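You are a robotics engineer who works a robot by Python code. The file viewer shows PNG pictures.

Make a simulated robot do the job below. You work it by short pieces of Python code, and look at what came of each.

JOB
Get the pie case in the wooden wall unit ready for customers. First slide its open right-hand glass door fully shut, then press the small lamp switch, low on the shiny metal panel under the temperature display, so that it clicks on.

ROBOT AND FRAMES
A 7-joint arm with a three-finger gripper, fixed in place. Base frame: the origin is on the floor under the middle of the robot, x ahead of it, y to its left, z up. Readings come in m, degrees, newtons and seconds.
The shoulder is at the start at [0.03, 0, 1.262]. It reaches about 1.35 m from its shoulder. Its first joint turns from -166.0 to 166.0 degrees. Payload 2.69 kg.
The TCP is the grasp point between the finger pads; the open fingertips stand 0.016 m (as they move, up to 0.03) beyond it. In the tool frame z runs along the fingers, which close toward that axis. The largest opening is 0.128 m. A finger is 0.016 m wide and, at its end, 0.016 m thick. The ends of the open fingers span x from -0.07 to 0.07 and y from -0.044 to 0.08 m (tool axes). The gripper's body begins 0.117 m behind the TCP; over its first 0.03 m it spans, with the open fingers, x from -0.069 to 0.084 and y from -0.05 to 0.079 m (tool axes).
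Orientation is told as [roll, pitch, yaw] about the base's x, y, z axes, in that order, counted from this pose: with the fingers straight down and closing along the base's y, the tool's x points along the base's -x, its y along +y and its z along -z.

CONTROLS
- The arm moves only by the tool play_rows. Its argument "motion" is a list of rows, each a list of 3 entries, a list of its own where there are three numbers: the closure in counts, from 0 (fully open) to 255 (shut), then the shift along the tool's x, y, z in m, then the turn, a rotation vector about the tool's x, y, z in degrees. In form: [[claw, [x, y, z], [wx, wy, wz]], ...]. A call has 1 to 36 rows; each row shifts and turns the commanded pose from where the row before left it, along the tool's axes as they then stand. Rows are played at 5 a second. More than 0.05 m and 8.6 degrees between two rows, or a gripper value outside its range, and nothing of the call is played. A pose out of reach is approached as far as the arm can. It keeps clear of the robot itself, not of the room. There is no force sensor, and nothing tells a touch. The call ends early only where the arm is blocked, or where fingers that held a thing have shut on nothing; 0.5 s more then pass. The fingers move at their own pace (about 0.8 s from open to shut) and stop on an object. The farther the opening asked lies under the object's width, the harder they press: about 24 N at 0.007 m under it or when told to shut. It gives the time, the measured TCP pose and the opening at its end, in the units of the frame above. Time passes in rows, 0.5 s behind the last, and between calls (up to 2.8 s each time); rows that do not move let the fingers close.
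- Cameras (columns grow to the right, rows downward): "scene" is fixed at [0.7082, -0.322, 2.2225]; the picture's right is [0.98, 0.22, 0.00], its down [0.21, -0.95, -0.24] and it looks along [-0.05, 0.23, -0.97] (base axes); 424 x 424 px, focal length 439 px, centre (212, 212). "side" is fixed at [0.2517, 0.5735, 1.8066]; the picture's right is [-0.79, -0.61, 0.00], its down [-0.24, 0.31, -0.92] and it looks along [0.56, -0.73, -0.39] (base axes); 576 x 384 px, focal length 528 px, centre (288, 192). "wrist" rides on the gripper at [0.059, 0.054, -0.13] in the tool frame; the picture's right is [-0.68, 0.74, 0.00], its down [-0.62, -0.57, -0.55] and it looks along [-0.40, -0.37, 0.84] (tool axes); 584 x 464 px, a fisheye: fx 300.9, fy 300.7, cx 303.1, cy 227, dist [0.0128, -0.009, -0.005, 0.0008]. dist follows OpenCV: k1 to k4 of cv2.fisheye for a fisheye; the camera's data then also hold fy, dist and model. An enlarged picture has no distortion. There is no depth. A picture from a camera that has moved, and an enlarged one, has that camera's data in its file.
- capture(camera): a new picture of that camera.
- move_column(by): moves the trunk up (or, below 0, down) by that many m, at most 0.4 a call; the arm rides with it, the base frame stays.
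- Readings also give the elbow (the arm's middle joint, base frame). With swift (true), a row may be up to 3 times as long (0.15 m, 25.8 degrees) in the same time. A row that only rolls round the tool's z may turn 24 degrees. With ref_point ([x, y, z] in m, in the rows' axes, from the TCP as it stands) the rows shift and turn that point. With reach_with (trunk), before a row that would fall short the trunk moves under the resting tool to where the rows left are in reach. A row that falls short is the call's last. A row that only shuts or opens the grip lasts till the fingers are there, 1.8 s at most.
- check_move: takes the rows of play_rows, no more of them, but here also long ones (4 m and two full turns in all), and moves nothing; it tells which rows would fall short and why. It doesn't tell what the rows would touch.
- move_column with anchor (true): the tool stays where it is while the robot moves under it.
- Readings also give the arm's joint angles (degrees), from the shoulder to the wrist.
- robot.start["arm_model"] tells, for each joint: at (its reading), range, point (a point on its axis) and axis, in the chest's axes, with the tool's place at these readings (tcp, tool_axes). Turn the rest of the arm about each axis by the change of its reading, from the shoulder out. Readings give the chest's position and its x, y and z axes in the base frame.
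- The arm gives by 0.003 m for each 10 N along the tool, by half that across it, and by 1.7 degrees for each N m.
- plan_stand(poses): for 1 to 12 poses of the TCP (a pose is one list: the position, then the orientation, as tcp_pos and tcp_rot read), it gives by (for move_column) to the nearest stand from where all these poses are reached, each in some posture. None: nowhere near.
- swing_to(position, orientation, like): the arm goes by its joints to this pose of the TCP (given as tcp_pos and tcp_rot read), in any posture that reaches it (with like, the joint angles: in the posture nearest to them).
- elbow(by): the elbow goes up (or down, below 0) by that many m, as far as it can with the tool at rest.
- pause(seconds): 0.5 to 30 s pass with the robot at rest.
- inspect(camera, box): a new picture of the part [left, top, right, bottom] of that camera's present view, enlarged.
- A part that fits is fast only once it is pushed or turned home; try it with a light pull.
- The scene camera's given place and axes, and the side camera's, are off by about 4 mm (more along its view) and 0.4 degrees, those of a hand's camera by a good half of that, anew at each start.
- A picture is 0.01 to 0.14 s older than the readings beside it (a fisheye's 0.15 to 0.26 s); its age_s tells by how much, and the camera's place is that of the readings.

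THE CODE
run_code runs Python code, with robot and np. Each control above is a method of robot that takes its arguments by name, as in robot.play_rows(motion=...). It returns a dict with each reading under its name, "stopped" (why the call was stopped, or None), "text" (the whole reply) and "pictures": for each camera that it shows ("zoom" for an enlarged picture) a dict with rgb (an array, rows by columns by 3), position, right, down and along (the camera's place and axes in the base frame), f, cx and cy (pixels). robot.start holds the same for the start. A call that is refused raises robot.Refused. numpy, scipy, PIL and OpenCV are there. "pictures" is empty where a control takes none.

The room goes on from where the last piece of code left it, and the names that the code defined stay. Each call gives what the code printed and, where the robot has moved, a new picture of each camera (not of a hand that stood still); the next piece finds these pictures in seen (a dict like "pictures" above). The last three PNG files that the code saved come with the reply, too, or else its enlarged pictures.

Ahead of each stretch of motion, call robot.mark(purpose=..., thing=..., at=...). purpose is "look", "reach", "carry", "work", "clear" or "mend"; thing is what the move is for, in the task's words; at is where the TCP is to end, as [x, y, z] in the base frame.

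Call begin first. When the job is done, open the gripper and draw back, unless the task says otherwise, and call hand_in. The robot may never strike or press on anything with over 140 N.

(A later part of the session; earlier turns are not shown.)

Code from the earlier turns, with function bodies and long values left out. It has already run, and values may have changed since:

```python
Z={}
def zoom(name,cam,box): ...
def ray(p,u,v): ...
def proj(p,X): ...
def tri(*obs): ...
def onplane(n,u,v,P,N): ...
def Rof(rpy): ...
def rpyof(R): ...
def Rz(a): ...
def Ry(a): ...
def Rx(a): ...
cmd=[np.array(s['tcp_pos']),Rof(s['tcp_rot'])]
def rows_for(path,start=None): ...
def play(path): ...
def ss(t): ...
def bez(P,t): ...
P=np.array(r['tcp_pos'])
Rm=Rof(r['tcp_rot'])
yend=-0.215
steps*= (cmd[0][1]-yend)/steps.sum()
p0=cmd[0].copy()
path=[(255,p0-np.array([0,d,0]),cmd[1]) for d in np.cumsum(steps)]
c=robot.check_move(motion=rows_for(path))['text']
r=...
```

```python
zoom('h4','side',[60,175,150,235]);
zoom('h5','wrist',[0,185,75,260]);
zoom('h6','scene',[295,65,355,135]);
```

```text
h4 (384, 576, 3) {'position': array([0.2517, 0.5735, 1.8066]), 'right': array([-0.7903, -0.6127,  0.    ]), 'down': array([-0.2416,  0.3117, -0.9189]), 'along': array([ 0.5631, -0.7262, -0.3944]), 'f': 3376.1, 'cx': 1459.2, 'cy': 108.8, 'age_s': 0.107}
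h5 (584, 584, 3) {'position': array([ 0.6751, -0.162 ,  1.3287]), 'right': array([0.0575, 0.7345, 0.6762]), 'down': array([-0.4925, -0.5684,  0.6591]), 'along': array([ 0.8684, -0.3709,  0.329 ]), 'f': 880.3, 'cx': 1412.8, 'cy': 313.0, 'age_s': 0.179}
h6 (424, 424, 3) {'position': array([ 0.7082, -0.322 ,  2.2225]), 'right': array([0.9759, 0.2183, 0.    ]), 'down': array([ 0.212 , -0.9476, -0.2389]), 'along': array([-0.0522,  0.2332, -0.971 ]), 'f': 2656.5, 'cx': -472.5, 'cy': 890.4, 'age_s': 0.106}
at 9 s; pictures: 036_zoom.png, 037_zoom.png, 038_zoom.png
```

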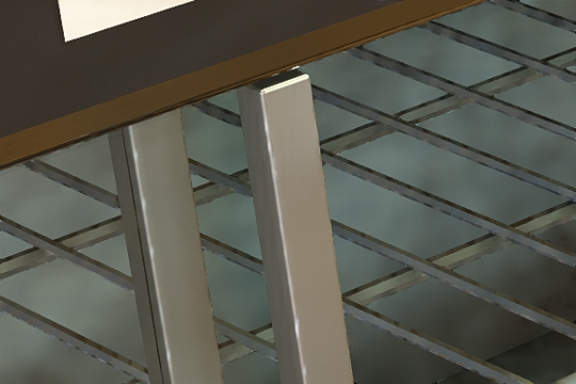

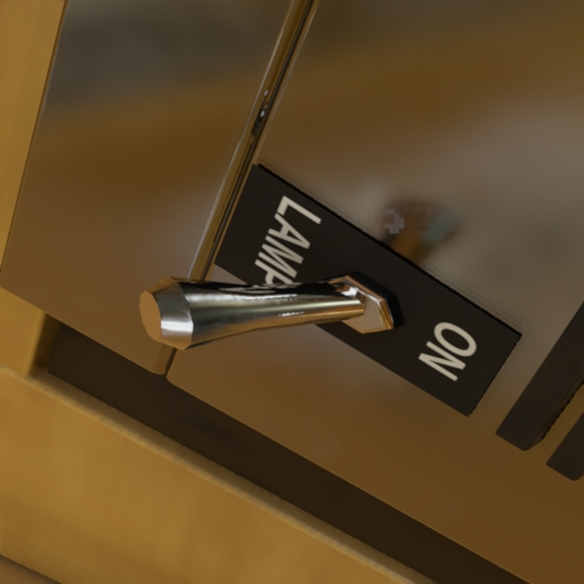

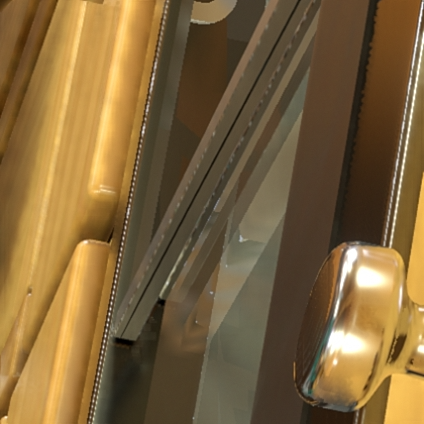

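```python
print('stile lead',tri(('h1',185,222),('h2',253,202),('h3',368,338)))
print('stile trail',tri(('h1',195,163),('h2',222,221),('h3',393,286)))
print('jamb',tri(('h1',72,286),('h2',358,209),('h3',227,379)))
print('scene only',onplane('h1',185,222,[0,0,1.205],[0,0,1]),onplane('h1',72,286,[0,0,1.203],[0,0,1]))
print('wrist only',onplane('h3',368,338,[0,0,1.205],[0,0,1]),onplane('h3',230,376,[0,0,1.203],[0,0,1]),onplane('h3',412,411,[0,0,1.203],[0,0,1]))
print('meeting',onplane('h6',115,337,[0,0,1.205],[0,0,1]),onplane('h6',162,299,[0,0,1.205],[0,0,1]))
print('sw tip',tri(('ss',353,274),('cs',88,212),('ws',257,226),('f5',127,425),('h5',150,316)))
print('sw tip wrist',tri(('ws',257,226),('f5',127,425),('h5',150,316)))
print('sw root',tri(('ss',281,207),('cs',160,228),('ws',299,289),('f5',275,374),('h5',358,301)))
print('plate tl',tri(('ss',236,125),('ws',313,345),('f5',394,385),('h5',522,334)))
print('plate tr',tri(('ss',315,79),('ws',247,390),('f5',371,422),('h5',470,416)))
print('plate bl',tri(('ss',228,328),('ws',361,202),('f5',200,306),('h5',256,164)))
```

```text
stile lead (array([ 0.857 , -0.2411,  1.2055]), [0.0014, 0.0025, 0.0032])
stile trail (array([ 0.8571, -0.23  ,  1.2056]), [0.0017, 0.0028, 0.0034])
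jamb (array([ 0.8385, -0.257 ,  1.203 ]), [0.0011, 0.0025, 0.003])
scene only [ 0.8562 -0.2399  1.205 ] [ 0.8379 -0.256   1.203 ]
wrist only [ 0.8581 -0.2449  1.205 ] [ 0.8389 -0.2596  1.203 ] [ 0.8788 -0.2596  1.203 ]
meeting [0.8401 0.2069 1.205 ] [0.8564 0.2282 1.205 ]
sw tip (array([ 0.8118, -0.4068,  1.2186]), [0.0035, 0.0013, 0.0014, 0.0014, 0.0018])
sw tip wrist (array([ 0.8129, -0.4118,  1.2166]), [0.0011, 0.0007, 0.0005])
sw root (array([ 0.8343, -0.4059,  1.2317]), [0.0024, 0.0007, 0.0016, 0.0014, 0.0011])
plate tl (array([ 0.8378, -0.3896,  1.2594]), [0.0029, 0.0012, 0.001, 0.0013])
plate tr (array([ 0.8364, -0.4232,  1.2601]), [0.0025, 0.0011, 0.0008, 0.0014])
plate bl (array([ 0.8372, -0.3893,  1.2042]), [0.0033, 0.0014, 0.0009, 0.0016])
at 9 s; pictures: none, as the robot has not moved
```

```python
p0=cmd[0].copy();path=[(255,p0-np.array([0,d,0]),cmd[1]) for d in np.cumsum([0.004,0.006,0.004,0.003,0.0015])]
robot.mark(purpose='work',thing='right-hand glass door',at=path[-1][1].tolist())
r=play(path)
zoom('i1','scene',[268,280,303,315]);
zoom('i2','side',[275,240,325,280]);
zoom('i3','wrist',[65,10,145,90]);
```

```text
t: 10.4
tcp_pos: [0.8098, -0.2274, 1.3753]
tcp_rot: [-0.3, -85.0, 0.6]
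opening: 0.0024
joint angles: [24.9, -7.6, 43.9, 99.2, -36.3, -46.1, 24.7]
elbow: [0.1793, -0.0698, 1.7313]
joints allow a turn about the tool's z of: [150.0, -210.0]
trunk travel left (down, up): [-0.209, 0.141]
chest position: [-0.0004, 0.0021, 1.2618]
chest axes: [[1.0, -0.0002, 0.0], [0.0002, 1.0, -0.0009], [0.0, 0.0009, 1.0]]
i1 (424, 424, 3) {'position': array([ 0.7082, -0.322 ,  2.2225]), 'right': array([0.9759, 0.2183, 0.    ]), 'down': array([ 0.212 , -0.9476, -0.2389]), 'along': array([-0.0522,  0.2332, -0.971 ]), 'f': 5313.0, 'cx': -678.4, 'cy': -823.8, 'age_s': 0.093}
i2 (384, 576, 3) {'position': array([0.2517, 0.5735, 1.8066]), 'right': array([-0.7903, -0.6127,  0.    ]), 'down': array([-0.2416,  0.3117, -0.9189]), 'along': array([ 0.5631, -0.7262, -0.3944]), 'f': 5064.2, 'cx': 172.8, 'cy': -460.8, 'age_s': 0.094}
i3 (584, 584, 3) {'position': array([ 0.6738, -0.1763,  1.3277]), 'right': array([0.0532, 0.7365, 0.6745]), 'down': array([-0.4891, -0.5696,  0.6606]), 'along': array([ 0.8706, -0.365 ,  0.3299]), 'f': 791.7, 'cx': 1080.4, 'cy': 999.8, 'age_s': 0.166}
at 10 s; pictures: scene, wrist, side, 040_zoom.png, 041_zoom.png, 042_zoom.png
```

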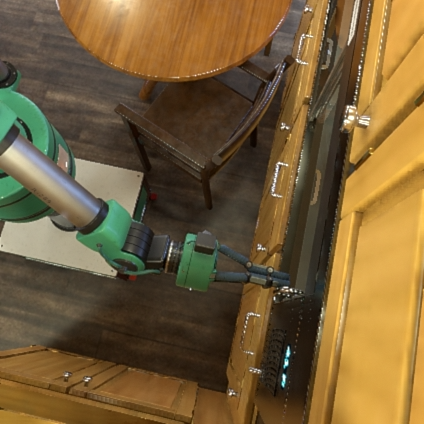

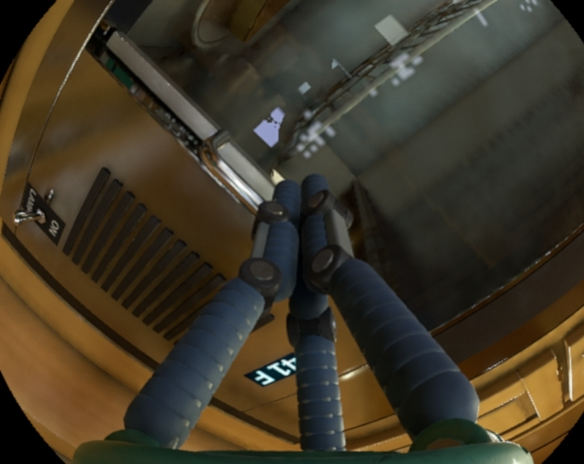

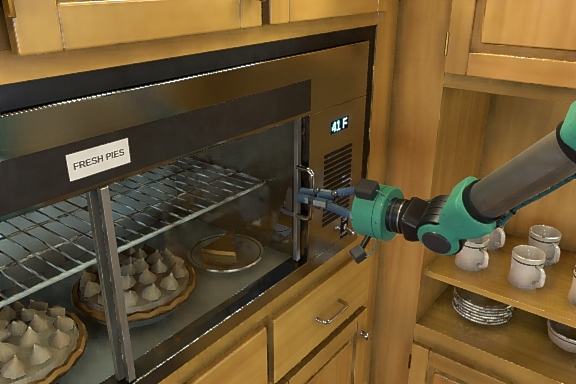

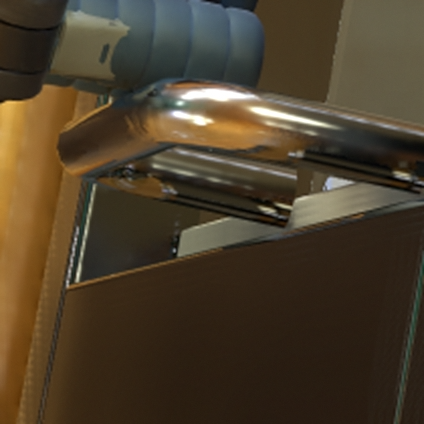

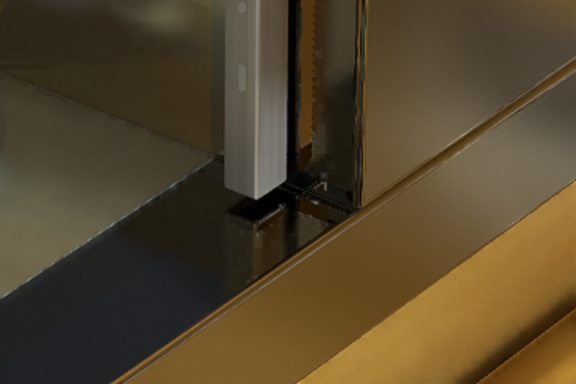

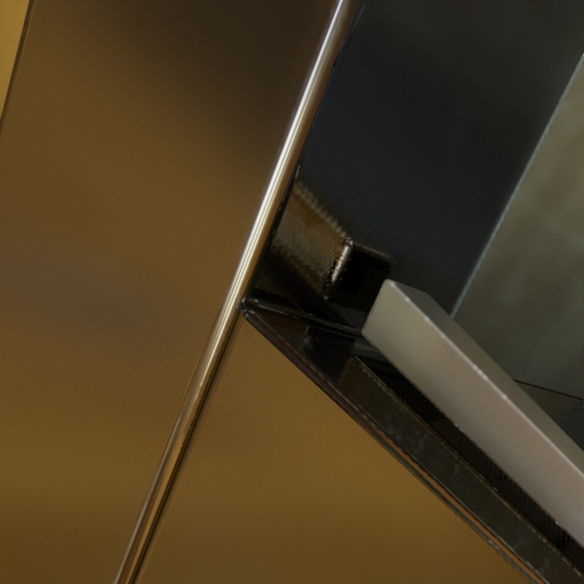

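```python
print('stile lead',tri(('i2',287,181),('i3',361,333)), tri(('h2',253,202),('h3',368,338)))
print('stile trail',tri(('i1',181,231),('i2',256,199),('i3',386,280)))
print('wrist only',onplane('i3',361,333,[0,0,1.205],[0,0,1]),onplane('i3',249,301,[0,0,1.203],[0,0,1]),onplane('i3',583,398,[0,0,1.203],[0,0,1]))
zoom('i4','side',[60,175,150,235]);
zoom('i5','side',[280,105,325,135]);
zoom('i6','scene',[295,65,355,135]);
```

```text
stile lead (array([ 0.866 , -0.2627,  1.1969]), [0.0001, 0.0001]) (array([ 0.8653, -0.2481,  1.1992]), [0.0008, 0.0008])
stile trail (array([ 0.857 , -0.2434,  1.2042]), [0.002, 0.003, 0.0038])
wrist only [ 0.8542 -0.2574  1.205 ] [ 0.8355 -0.2587  1.203 ] [ 0.9267 -0.2589  1.203 ]
i4 (384, 576, 3) {'position': array([0.2517, 0.5735, 1.8066]), 'right': array([-0.7903, -0.6127,  0.    ]), 'down': array([-0.2416,  0.3117, -0.9189]), 'along': array([ 0.5631, -0.7262, -0.3944]), 'f': 3376.1, 'cx': 1459.2, 'cy': 108.8, 'age_s': 0.094}
i5 (384, 576, 3) {'position': array([0.2517, 0.5735, 1.8066]), 'right': array([-0.7903, -0.6127,  0.    ]), 'down': array([-0.2416,  0.3117, -0.9189]), 'along': array([ 0.5631, -0.7262, -0.3944]), 'f': 6752.2, 'cx': 102.4, 'cy': 1113.6, 'age_s': 0.094}
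i6 (424, 424, 3) {'position': array([ 0.7082, -0.322 ,  2.2225]), 'right': array([0.9759, 0.2183, 0.    ]), 'down': array([ 0.212 , -0.9476, -0.2389]), 'along': array([-0.0522,  0.2332, -0.971 ]), 'f': 2656.5, 'cx': -472.5, 'cy': 890.4, 'age_s': 0.093}
at 10 s; pictures: 044_zoom.png, 045_zoom.png, 046_zoom.png
```

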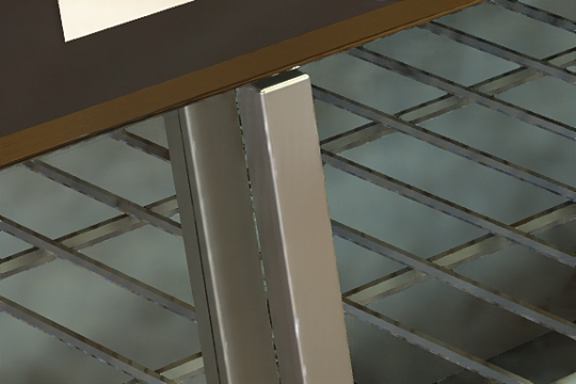

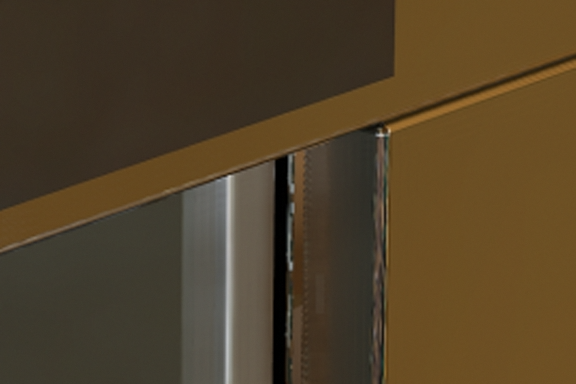

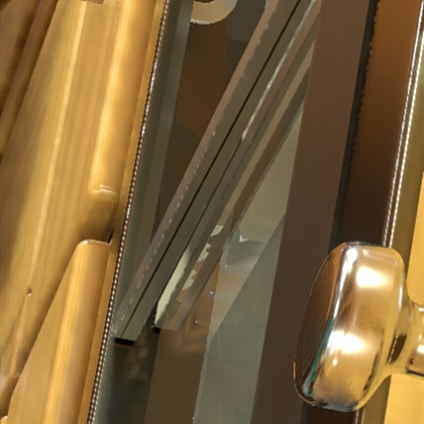

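```python
Rd=cmd[1].copy()
path=[(255,np.array(p),Rd) for p in ([0.81,-0.229,1.374],[0.809,-0.223,1.374],[0.802,-0.219,1.373],[0.789,-0.218,1.369],[0.776,-0.220,1.362],[0.768,-0.224,1.355])]
robot.mark(purpose='clear',thing='right-hand glass door',at=path[-1][1].tolist())
r=play(path)
zoom('j2','side',[275,240,325,280]);
zoom('j4','side',[60,175,150,235]);
goal=np.array([0.797,-0.407,1.194]);N=16;path=[]
for i in range(1,N+1):
    t=ss(i/N)
    path.append((255,bez([cmd[0],[0.745,-0.26,1.31],[0.74,-0.407,1.192],goal],t),Rd@Rz(30*t)))
print('up in tool',path[-1][2].T@[0,0,1])
print(robot.check_move(motion=rows_for(path))['text'])
```

```text
t: 12.0
tcp_pos: [0.7685, -0.2237, 1.3558]
tcp_rot: [1.5, -85.1, -1.5]
opening: 0.0024
joint angles: [26.1, -11.2, 46.0, 104.0, -35.4, -49.2, 22.7]
elbow: [0.1573, -0.0632, 1.7317]
joints allow a turn about the tool's z of: [150.0, -210.0]
trunk travel left (down, up): [-0.209, 0.141]
chest position: [0.0005, -0.0005, 1.2627]
chest axes: [[1.0, -0.0002, 0.0], [0.0002, 1.0, 0.0], [0.0, 0.0, 1.0]]
j2 (384, 576, 3) {'position': array([0.2517, 0.5735, 1.8066]), 'right': array([-0.7903, -0.6127,  0.    ]), 'down': array([-0.2416,  0.3117, -0.9189]), 'along': array([ 0.5631, -0.7262, -0.3944]), 'f': 5064.2, 'cx': 172.8, 'cy': -460.8, 'age_s': 0.083}
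j4 (384, 576, 3) {'position': array([0.2517, 0.5735, 1.8066]), 'right': array([-0.7903, -0.6127,  0.    ]), 'down': array([-0.2416,  0.3117, -0.9189]), 'along': array([ 0.5631, -0.7262, -0.3944]), 'f': 3376.1, 'cx': 1459.2, 'cy': 108.8, 'age_s': 0.083}
up in tool [-0.8627  0.4981 -0.0872]
every row is in reach
at 12 s; pictures: scene, wrist, side, 048_zoom.png, 049_zoom.png
```

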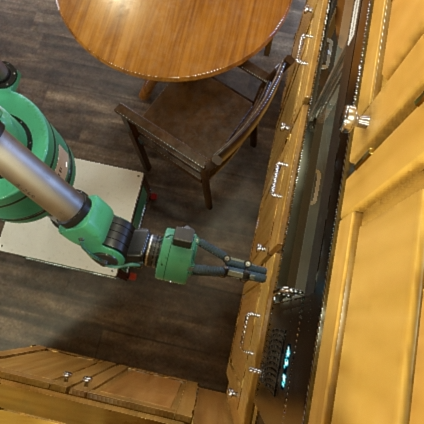

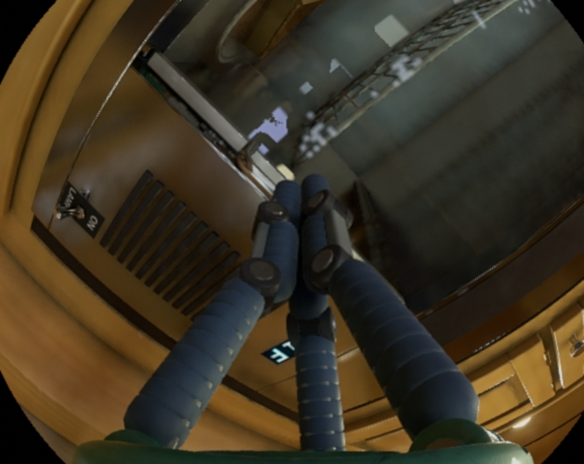

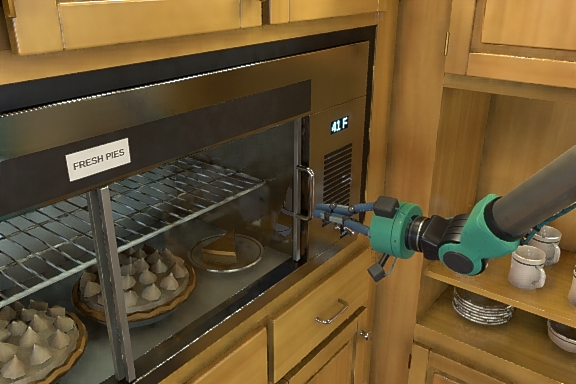

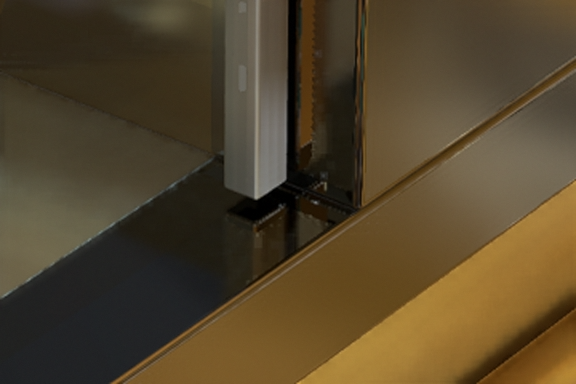

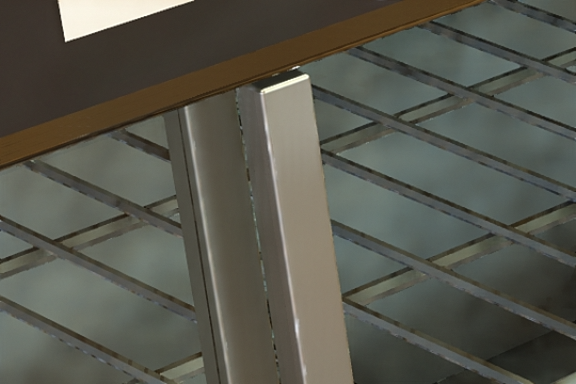

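```python
robot.mark(purpose='reach',thing='lamp switch',at=goal.tolist())
r=play(path)
zoom('k1','side',[320,205,385,255]);
zoom('k2','scene',[225,345,280,400]);
zoom('k3','wrist',[270,150,390,270]);
for n in('k1','k2','k3'): print(proj(Z[n],[0.8118,-0.4068,1.2186]),proj(Z[n],[0.8343,-0.4059,1.2317]))
```

```text
t: 15.5
tcp_pos: [0.7962, -0.4073, 1.1955]
tcp_rot: [80.2, -59.4, -81.5]
opening: 0.0024
joint angles: [39.9, 14.4, 45.4, 88.5, -46.7, -61.6, 52.8]
elbow: [0.2803, -0.2134, 1.6281]
joints allow a turn about the tool's z of: [120.0, -240.0]
trunk travel left (down, up): [-0.209, 0.141]
chest position: [0.0005, -0.0004, 1.2627]
chest axes: [[1.0, -0.0002, 0.0], [0.0002, 1.0, -0.0001], [0.0, 0.0001, 1.0]]
k1 (384, 576, 3) {'position': array([0.2517, 0.5735, 1.8066]), 'right': array([-0.7903, -0.6127,  0.    ]), 'down': array([-0.2416,  0.3117, -0.9189]), 'along': array([ 0.5631, -0.7262, -0.3944]), 'f': 4051.3, 'cx': -207.4, 'cy': -99.8, 'age_s': 0.113}
k2 (424, 424, 3) {'position': array([ 0.7082, -0.322 ,  2.2225]), 'right': array([0.9759, 0.2183, 0.    ]), 'down': array([ 0.212 , -0.9476, -0.2389]), 'along': array([-0.0522,  0.2332, -0.971 ]), 'f': 3381.0, 'cx': -100.2, 'cy': -1025.3, 'age_s': 0.112}
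k3 (584, 584, 3) {'position': array([ 0.664 , -0.3319,  1.183 ]), 'right': array([0.0831, 0.2955, 0.9517]), 'down': array([-0.5228, -0.8001,  0.2941]), 'along': array([ 0.8484, -0.522 ,  0.088 ]), 'f': 1401.1, 'cx': 158.5, 'cy': 376.6, 'age_s': 0.152}
[300.8902 220.1152] [239.4746 163.3671]
[193.8611 192.9071] [278.1928 213.5644]
[359.3546 319.1566] [447.3443 260.6908]
at 16 s; pictures: scene, wrist, side, 053_zoom.png, 054_zoom.png, 055_zoom.png
```

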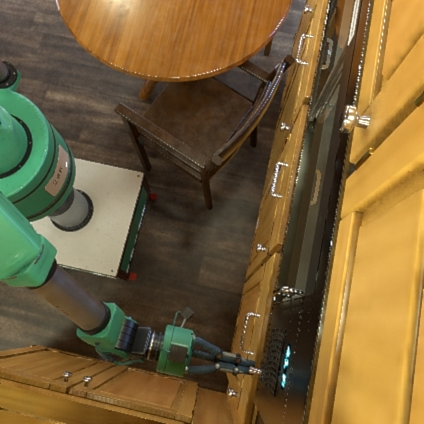

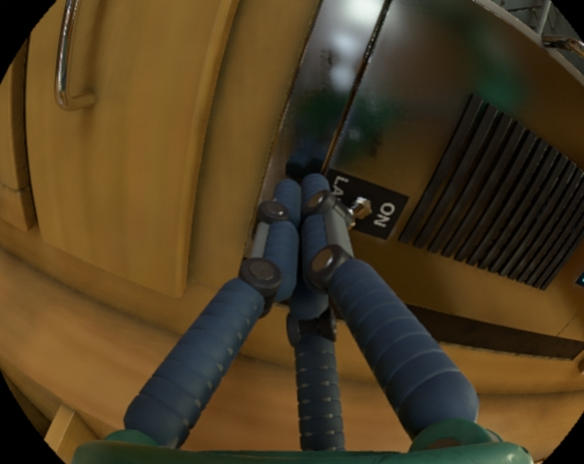

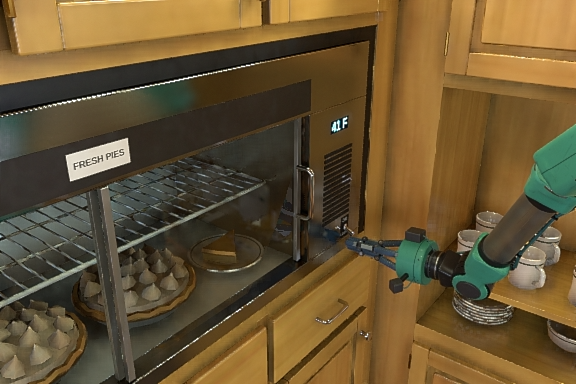

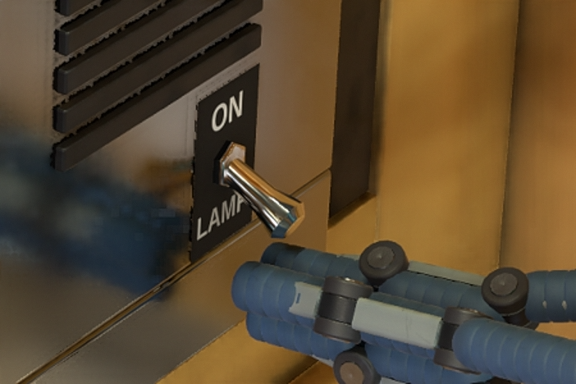

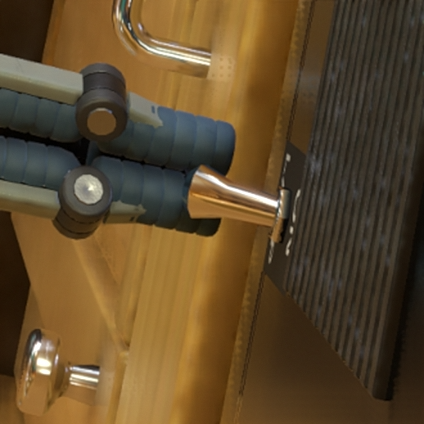

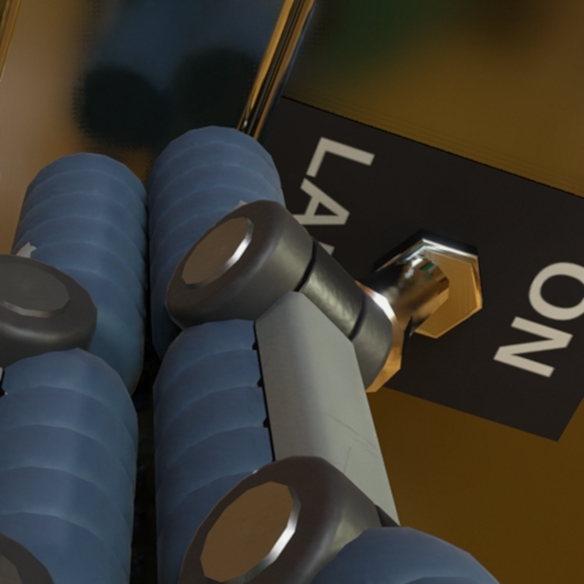

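```python
print('groove',onplane('k2',185,170,[0,0,1.200],[0,0,1]),onplane('k2',130,157,[0,0,1.201],[0,0,1]))
print('tip end',onplane('k2',234,150,[0,0,1.199],[0,0,1]))
print('lever',onplane('k2',189,191,[0,0,1.2186],[0,0,1]),onplane('k2',278,213,[0,0,1.2317],[0,0,1]))
print('panel',onplane('k2',288,145,[0,0,1.204],[0,0,1]))
print('root',tri(('k3',425,285),('h5',358,301),('cs',160,228)))
```

```text
groove [ 0.81   -0.4028  1.2   ] [ 0.7938 -0.4027  1.201 ]
tip end [ 0.8227 -0.3945  1.199 ]
lever [ 0.8103 -0.4066  1.2186] [ 0.8342 -0.4057  1.2317]
panel [ 0.837  -0.3894  1.204 ]
root (array([ 0.8345, -0.4079,  1.2309]), [0.0023, 0.0008, 0.0023])
at 16 s; pictures: none, as the robot has not moved
```

```python
Rs=cmd[1].copy()
path=[(255,np.array(p),Rs) for p in ([0.798,-0.409,1.197],[0.799,-0.4105,1.202],[0.799,-0.4105,1.207],[0.799,-0.4105,1.212],[0.799,-0.4105,1.217],[0.799,-0.4105,1.222],[0.799,-0.4105,1.2255],[0.799,-0.4105,1.227])]
robot.mark(purpose='work',thing='lamp switch',at=path[-1][1].tolist())
r=play(path)
zoom('l1','side',[320,205,385,255]);
zoom('l2','scene',[225,345,280,400]);
zoom('l3','wrist',[250,140,390,280]);
```

```text
t: 17.2
tcp_pos: [0.797, -0.4114, 1.2215]
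tcp_rot: [78.2, -59.3, -79.8]
opening: 0.0024
joint angles: [40.0, 12.6, 43.8, 89.4, -48.3, -59.0, 55.2]
elbow: [0.2726, -0.2039, 1.6453]
joints allow a turn about the tool's z of: [120.0, -240.0]
trunk travel left (down, up): [-0.209, 0.141]
chest position: [0.0001, 0.0004, 1.2618]
chest axes: [[1.0, -0.0002, -0.0006], [0.0002, 1.0, 0.0004], [0.0006, -0.0004, 1.0]]
l1 (384, 576, 3) {'position': array([0.2517, 0.5735, 1.8066]), 'right': array([-0.7903, -0.6127,  0.    ]), 'down': array([-0.2416,  0.3117, -0.9189]), 'along': array([ 0.5631, -0.7262, -0.3944]), 'f': 4051.3, 'cx': -207.4, 'cy': -99.8, 'age_s': 0.086}
l2 (424, 424, 3) {'position': array([ 0.7082, -0.322 ,  2.2225]), 'right': array([0.9759, 0.2183, 0.    ]), 'down': array([ 0.212 , -0.9476, -0.2389]), 'along': array([-0.0522,  0.2332, -0.971 ]), 'f': 3381.0, 'cx': -100.2, 'cy': -1025.3, 'age_s': 0.085}
l3 (584, 584, 3) {'position': array([ 0.6651, -0.3339,  1.2102]), 'right': array([0.1003, 0.2964, 0.9497]), 'down': array([-0.5204, -0.7979,  0.304 ]), 'along': array([ 0.848 , -0.5248,  0.0742]), 'f': 1193.7, 'cx': 219.0, 'cy': 365.1, 'age_s': 0.158}
at 17 s; pictures: scene, wrist, side, 058_zoom.png, 059_zoom.png, 060_zoom.png
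```

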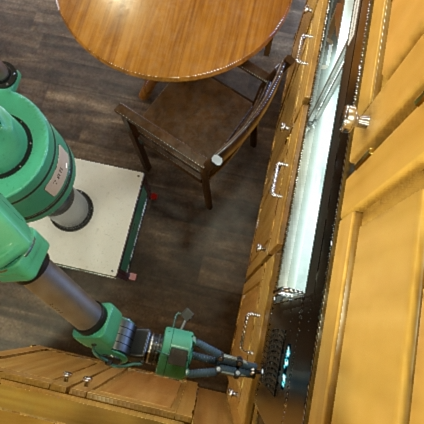

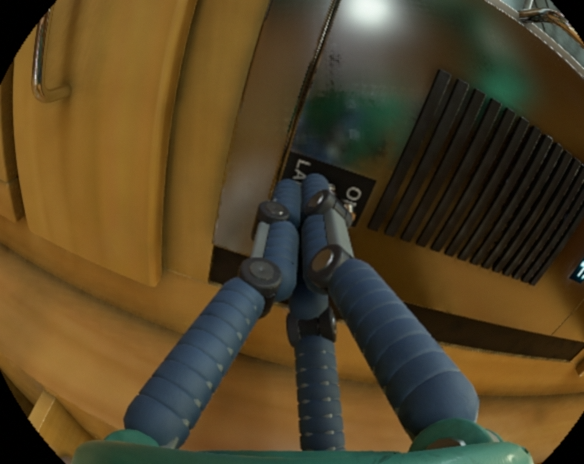

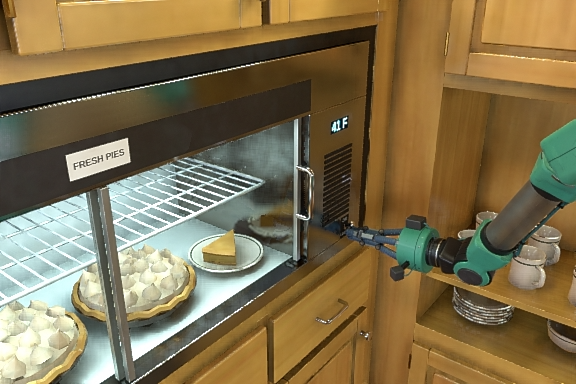

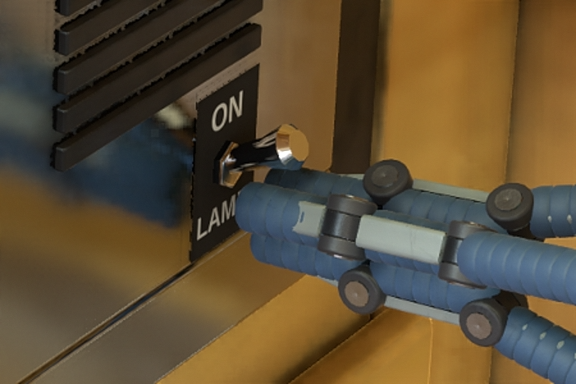

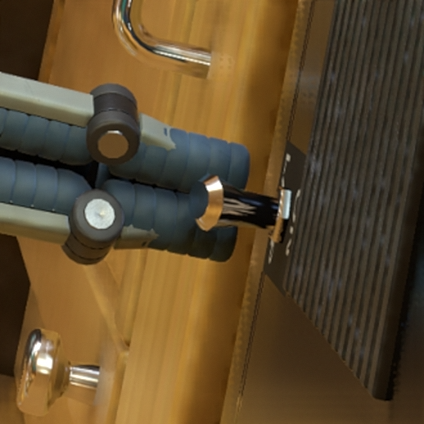

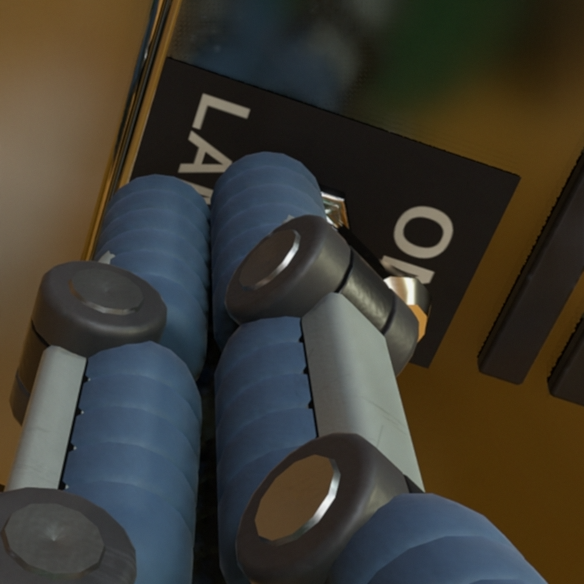

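```python
pts=[(255,[0.798,-0.4105,1.221]),(255,[0.793,-0.4105,1.215]),(255,[0.779,-0.410,1.213]),(255,[0.758,-0.407,1.213]),(190,[0.734,-0.401,1.215]),(125,[0.711,-0.394,1.218]),(60,[0.693,-0.387,1.221]),(0,[0.683,-0.382,1.223]),(0,[0.68,-0.38,1.224])]
path=[(c,np.array(p),Rs) for c,p in pts]
robot.mark(purpose='clear',thing='lamp switch',at=path[-1][1].tolist())
r=play(path)
zoom('m1','side',[320,205,385,255]);
zoom('m2','side',[275,240,325,280]);
zoom('m3','side',[60,175,150,235]);
```

```text
t: 19.5
tcp_pos: [0.68, -0.3788, 1.2246]
tcp_rot: [80.2, -59.7, -81.7]
opening: 0.1275
joint angles: [45.6, 2.6, 47.8, 101.9, -50.8, -66.4, 51.2]
elbow: [0.2069, -0.1821, 1.6785]
joints allow a turn about the tool's z of: [120.0, -240.0]
trunk travel left (down, up): [-0.209, 0.141]
chest position: [-0.0004, 0.0006, 1.262]
chest axes: [[1.0, -0.0002, -0.0002], [0.0002, 1.0, 0.0002], [0.0002, -0.0002, 1.0]]
m1 (384, 576, 3) {'position': array([0.2517, 0.5735, 1.8066]), 'right': array([-0.7903, -0.6127,  0.    ]), 'down': array([-0.2416,  0.3117, -0.9189]), 'along': array([ 0.5631, -0.7262, -0.3944]), 'f': 4051.3, 'cx': -207.4, 'cy': -99.8, 'age_s': 0.111}
m2 (384, 576, 3) {'position': array([0.2517, 0.5735, 1.8066]), 'right': array([-0.7903, -0.6127,  0.    ]), 'down': array([-0.2416,  0.3117, -0.9189]), 'along': array([ 0.5631, -0.7262, -0.3944]), 'f': 5064.2, 'cx': 172.8, 'cy': -460.8, 'age_s': 0.111}
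m3 (384, 576, 3) {'position': array([0.2517, 0.5735, 1.8066]), 'right': array([-0.7903, -0.6127,  0.    ]), 'down': array([-0.2416,  0.3117, -0.9189]), 'along': array([ 0.5631, -0.7262, -0.3944]), 'f': 3376.1, 'cx': 1459.2, 'cy': 108.8, 'age_s': 0.111}
at 19 s; pictures: scene, wrist, side, 063_zoom.png, 064_zoom.png, 065_zoom.png
```

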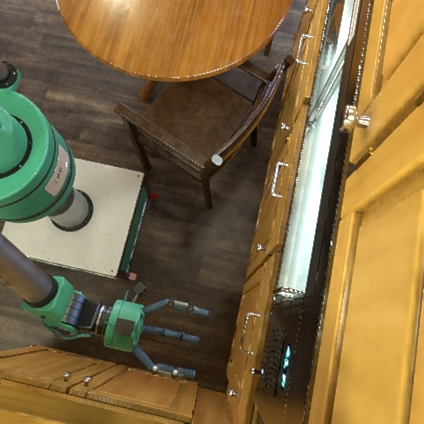

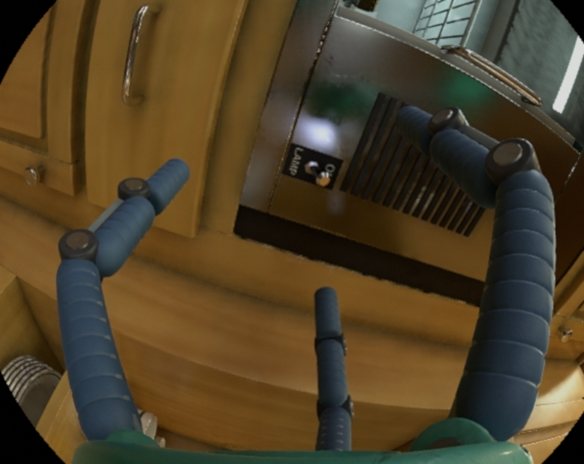

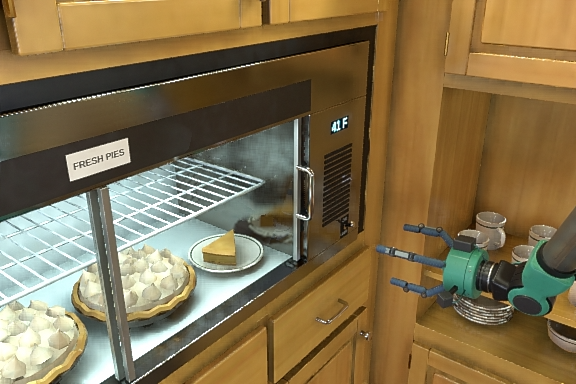

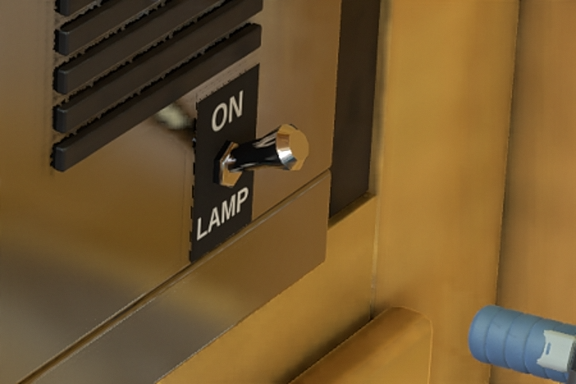

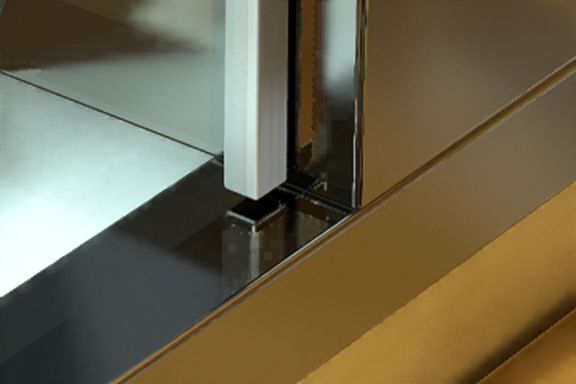

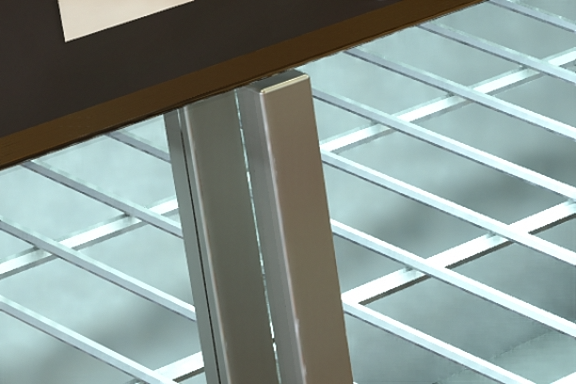

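Request:
hand_in()

```text
Handed in.
```

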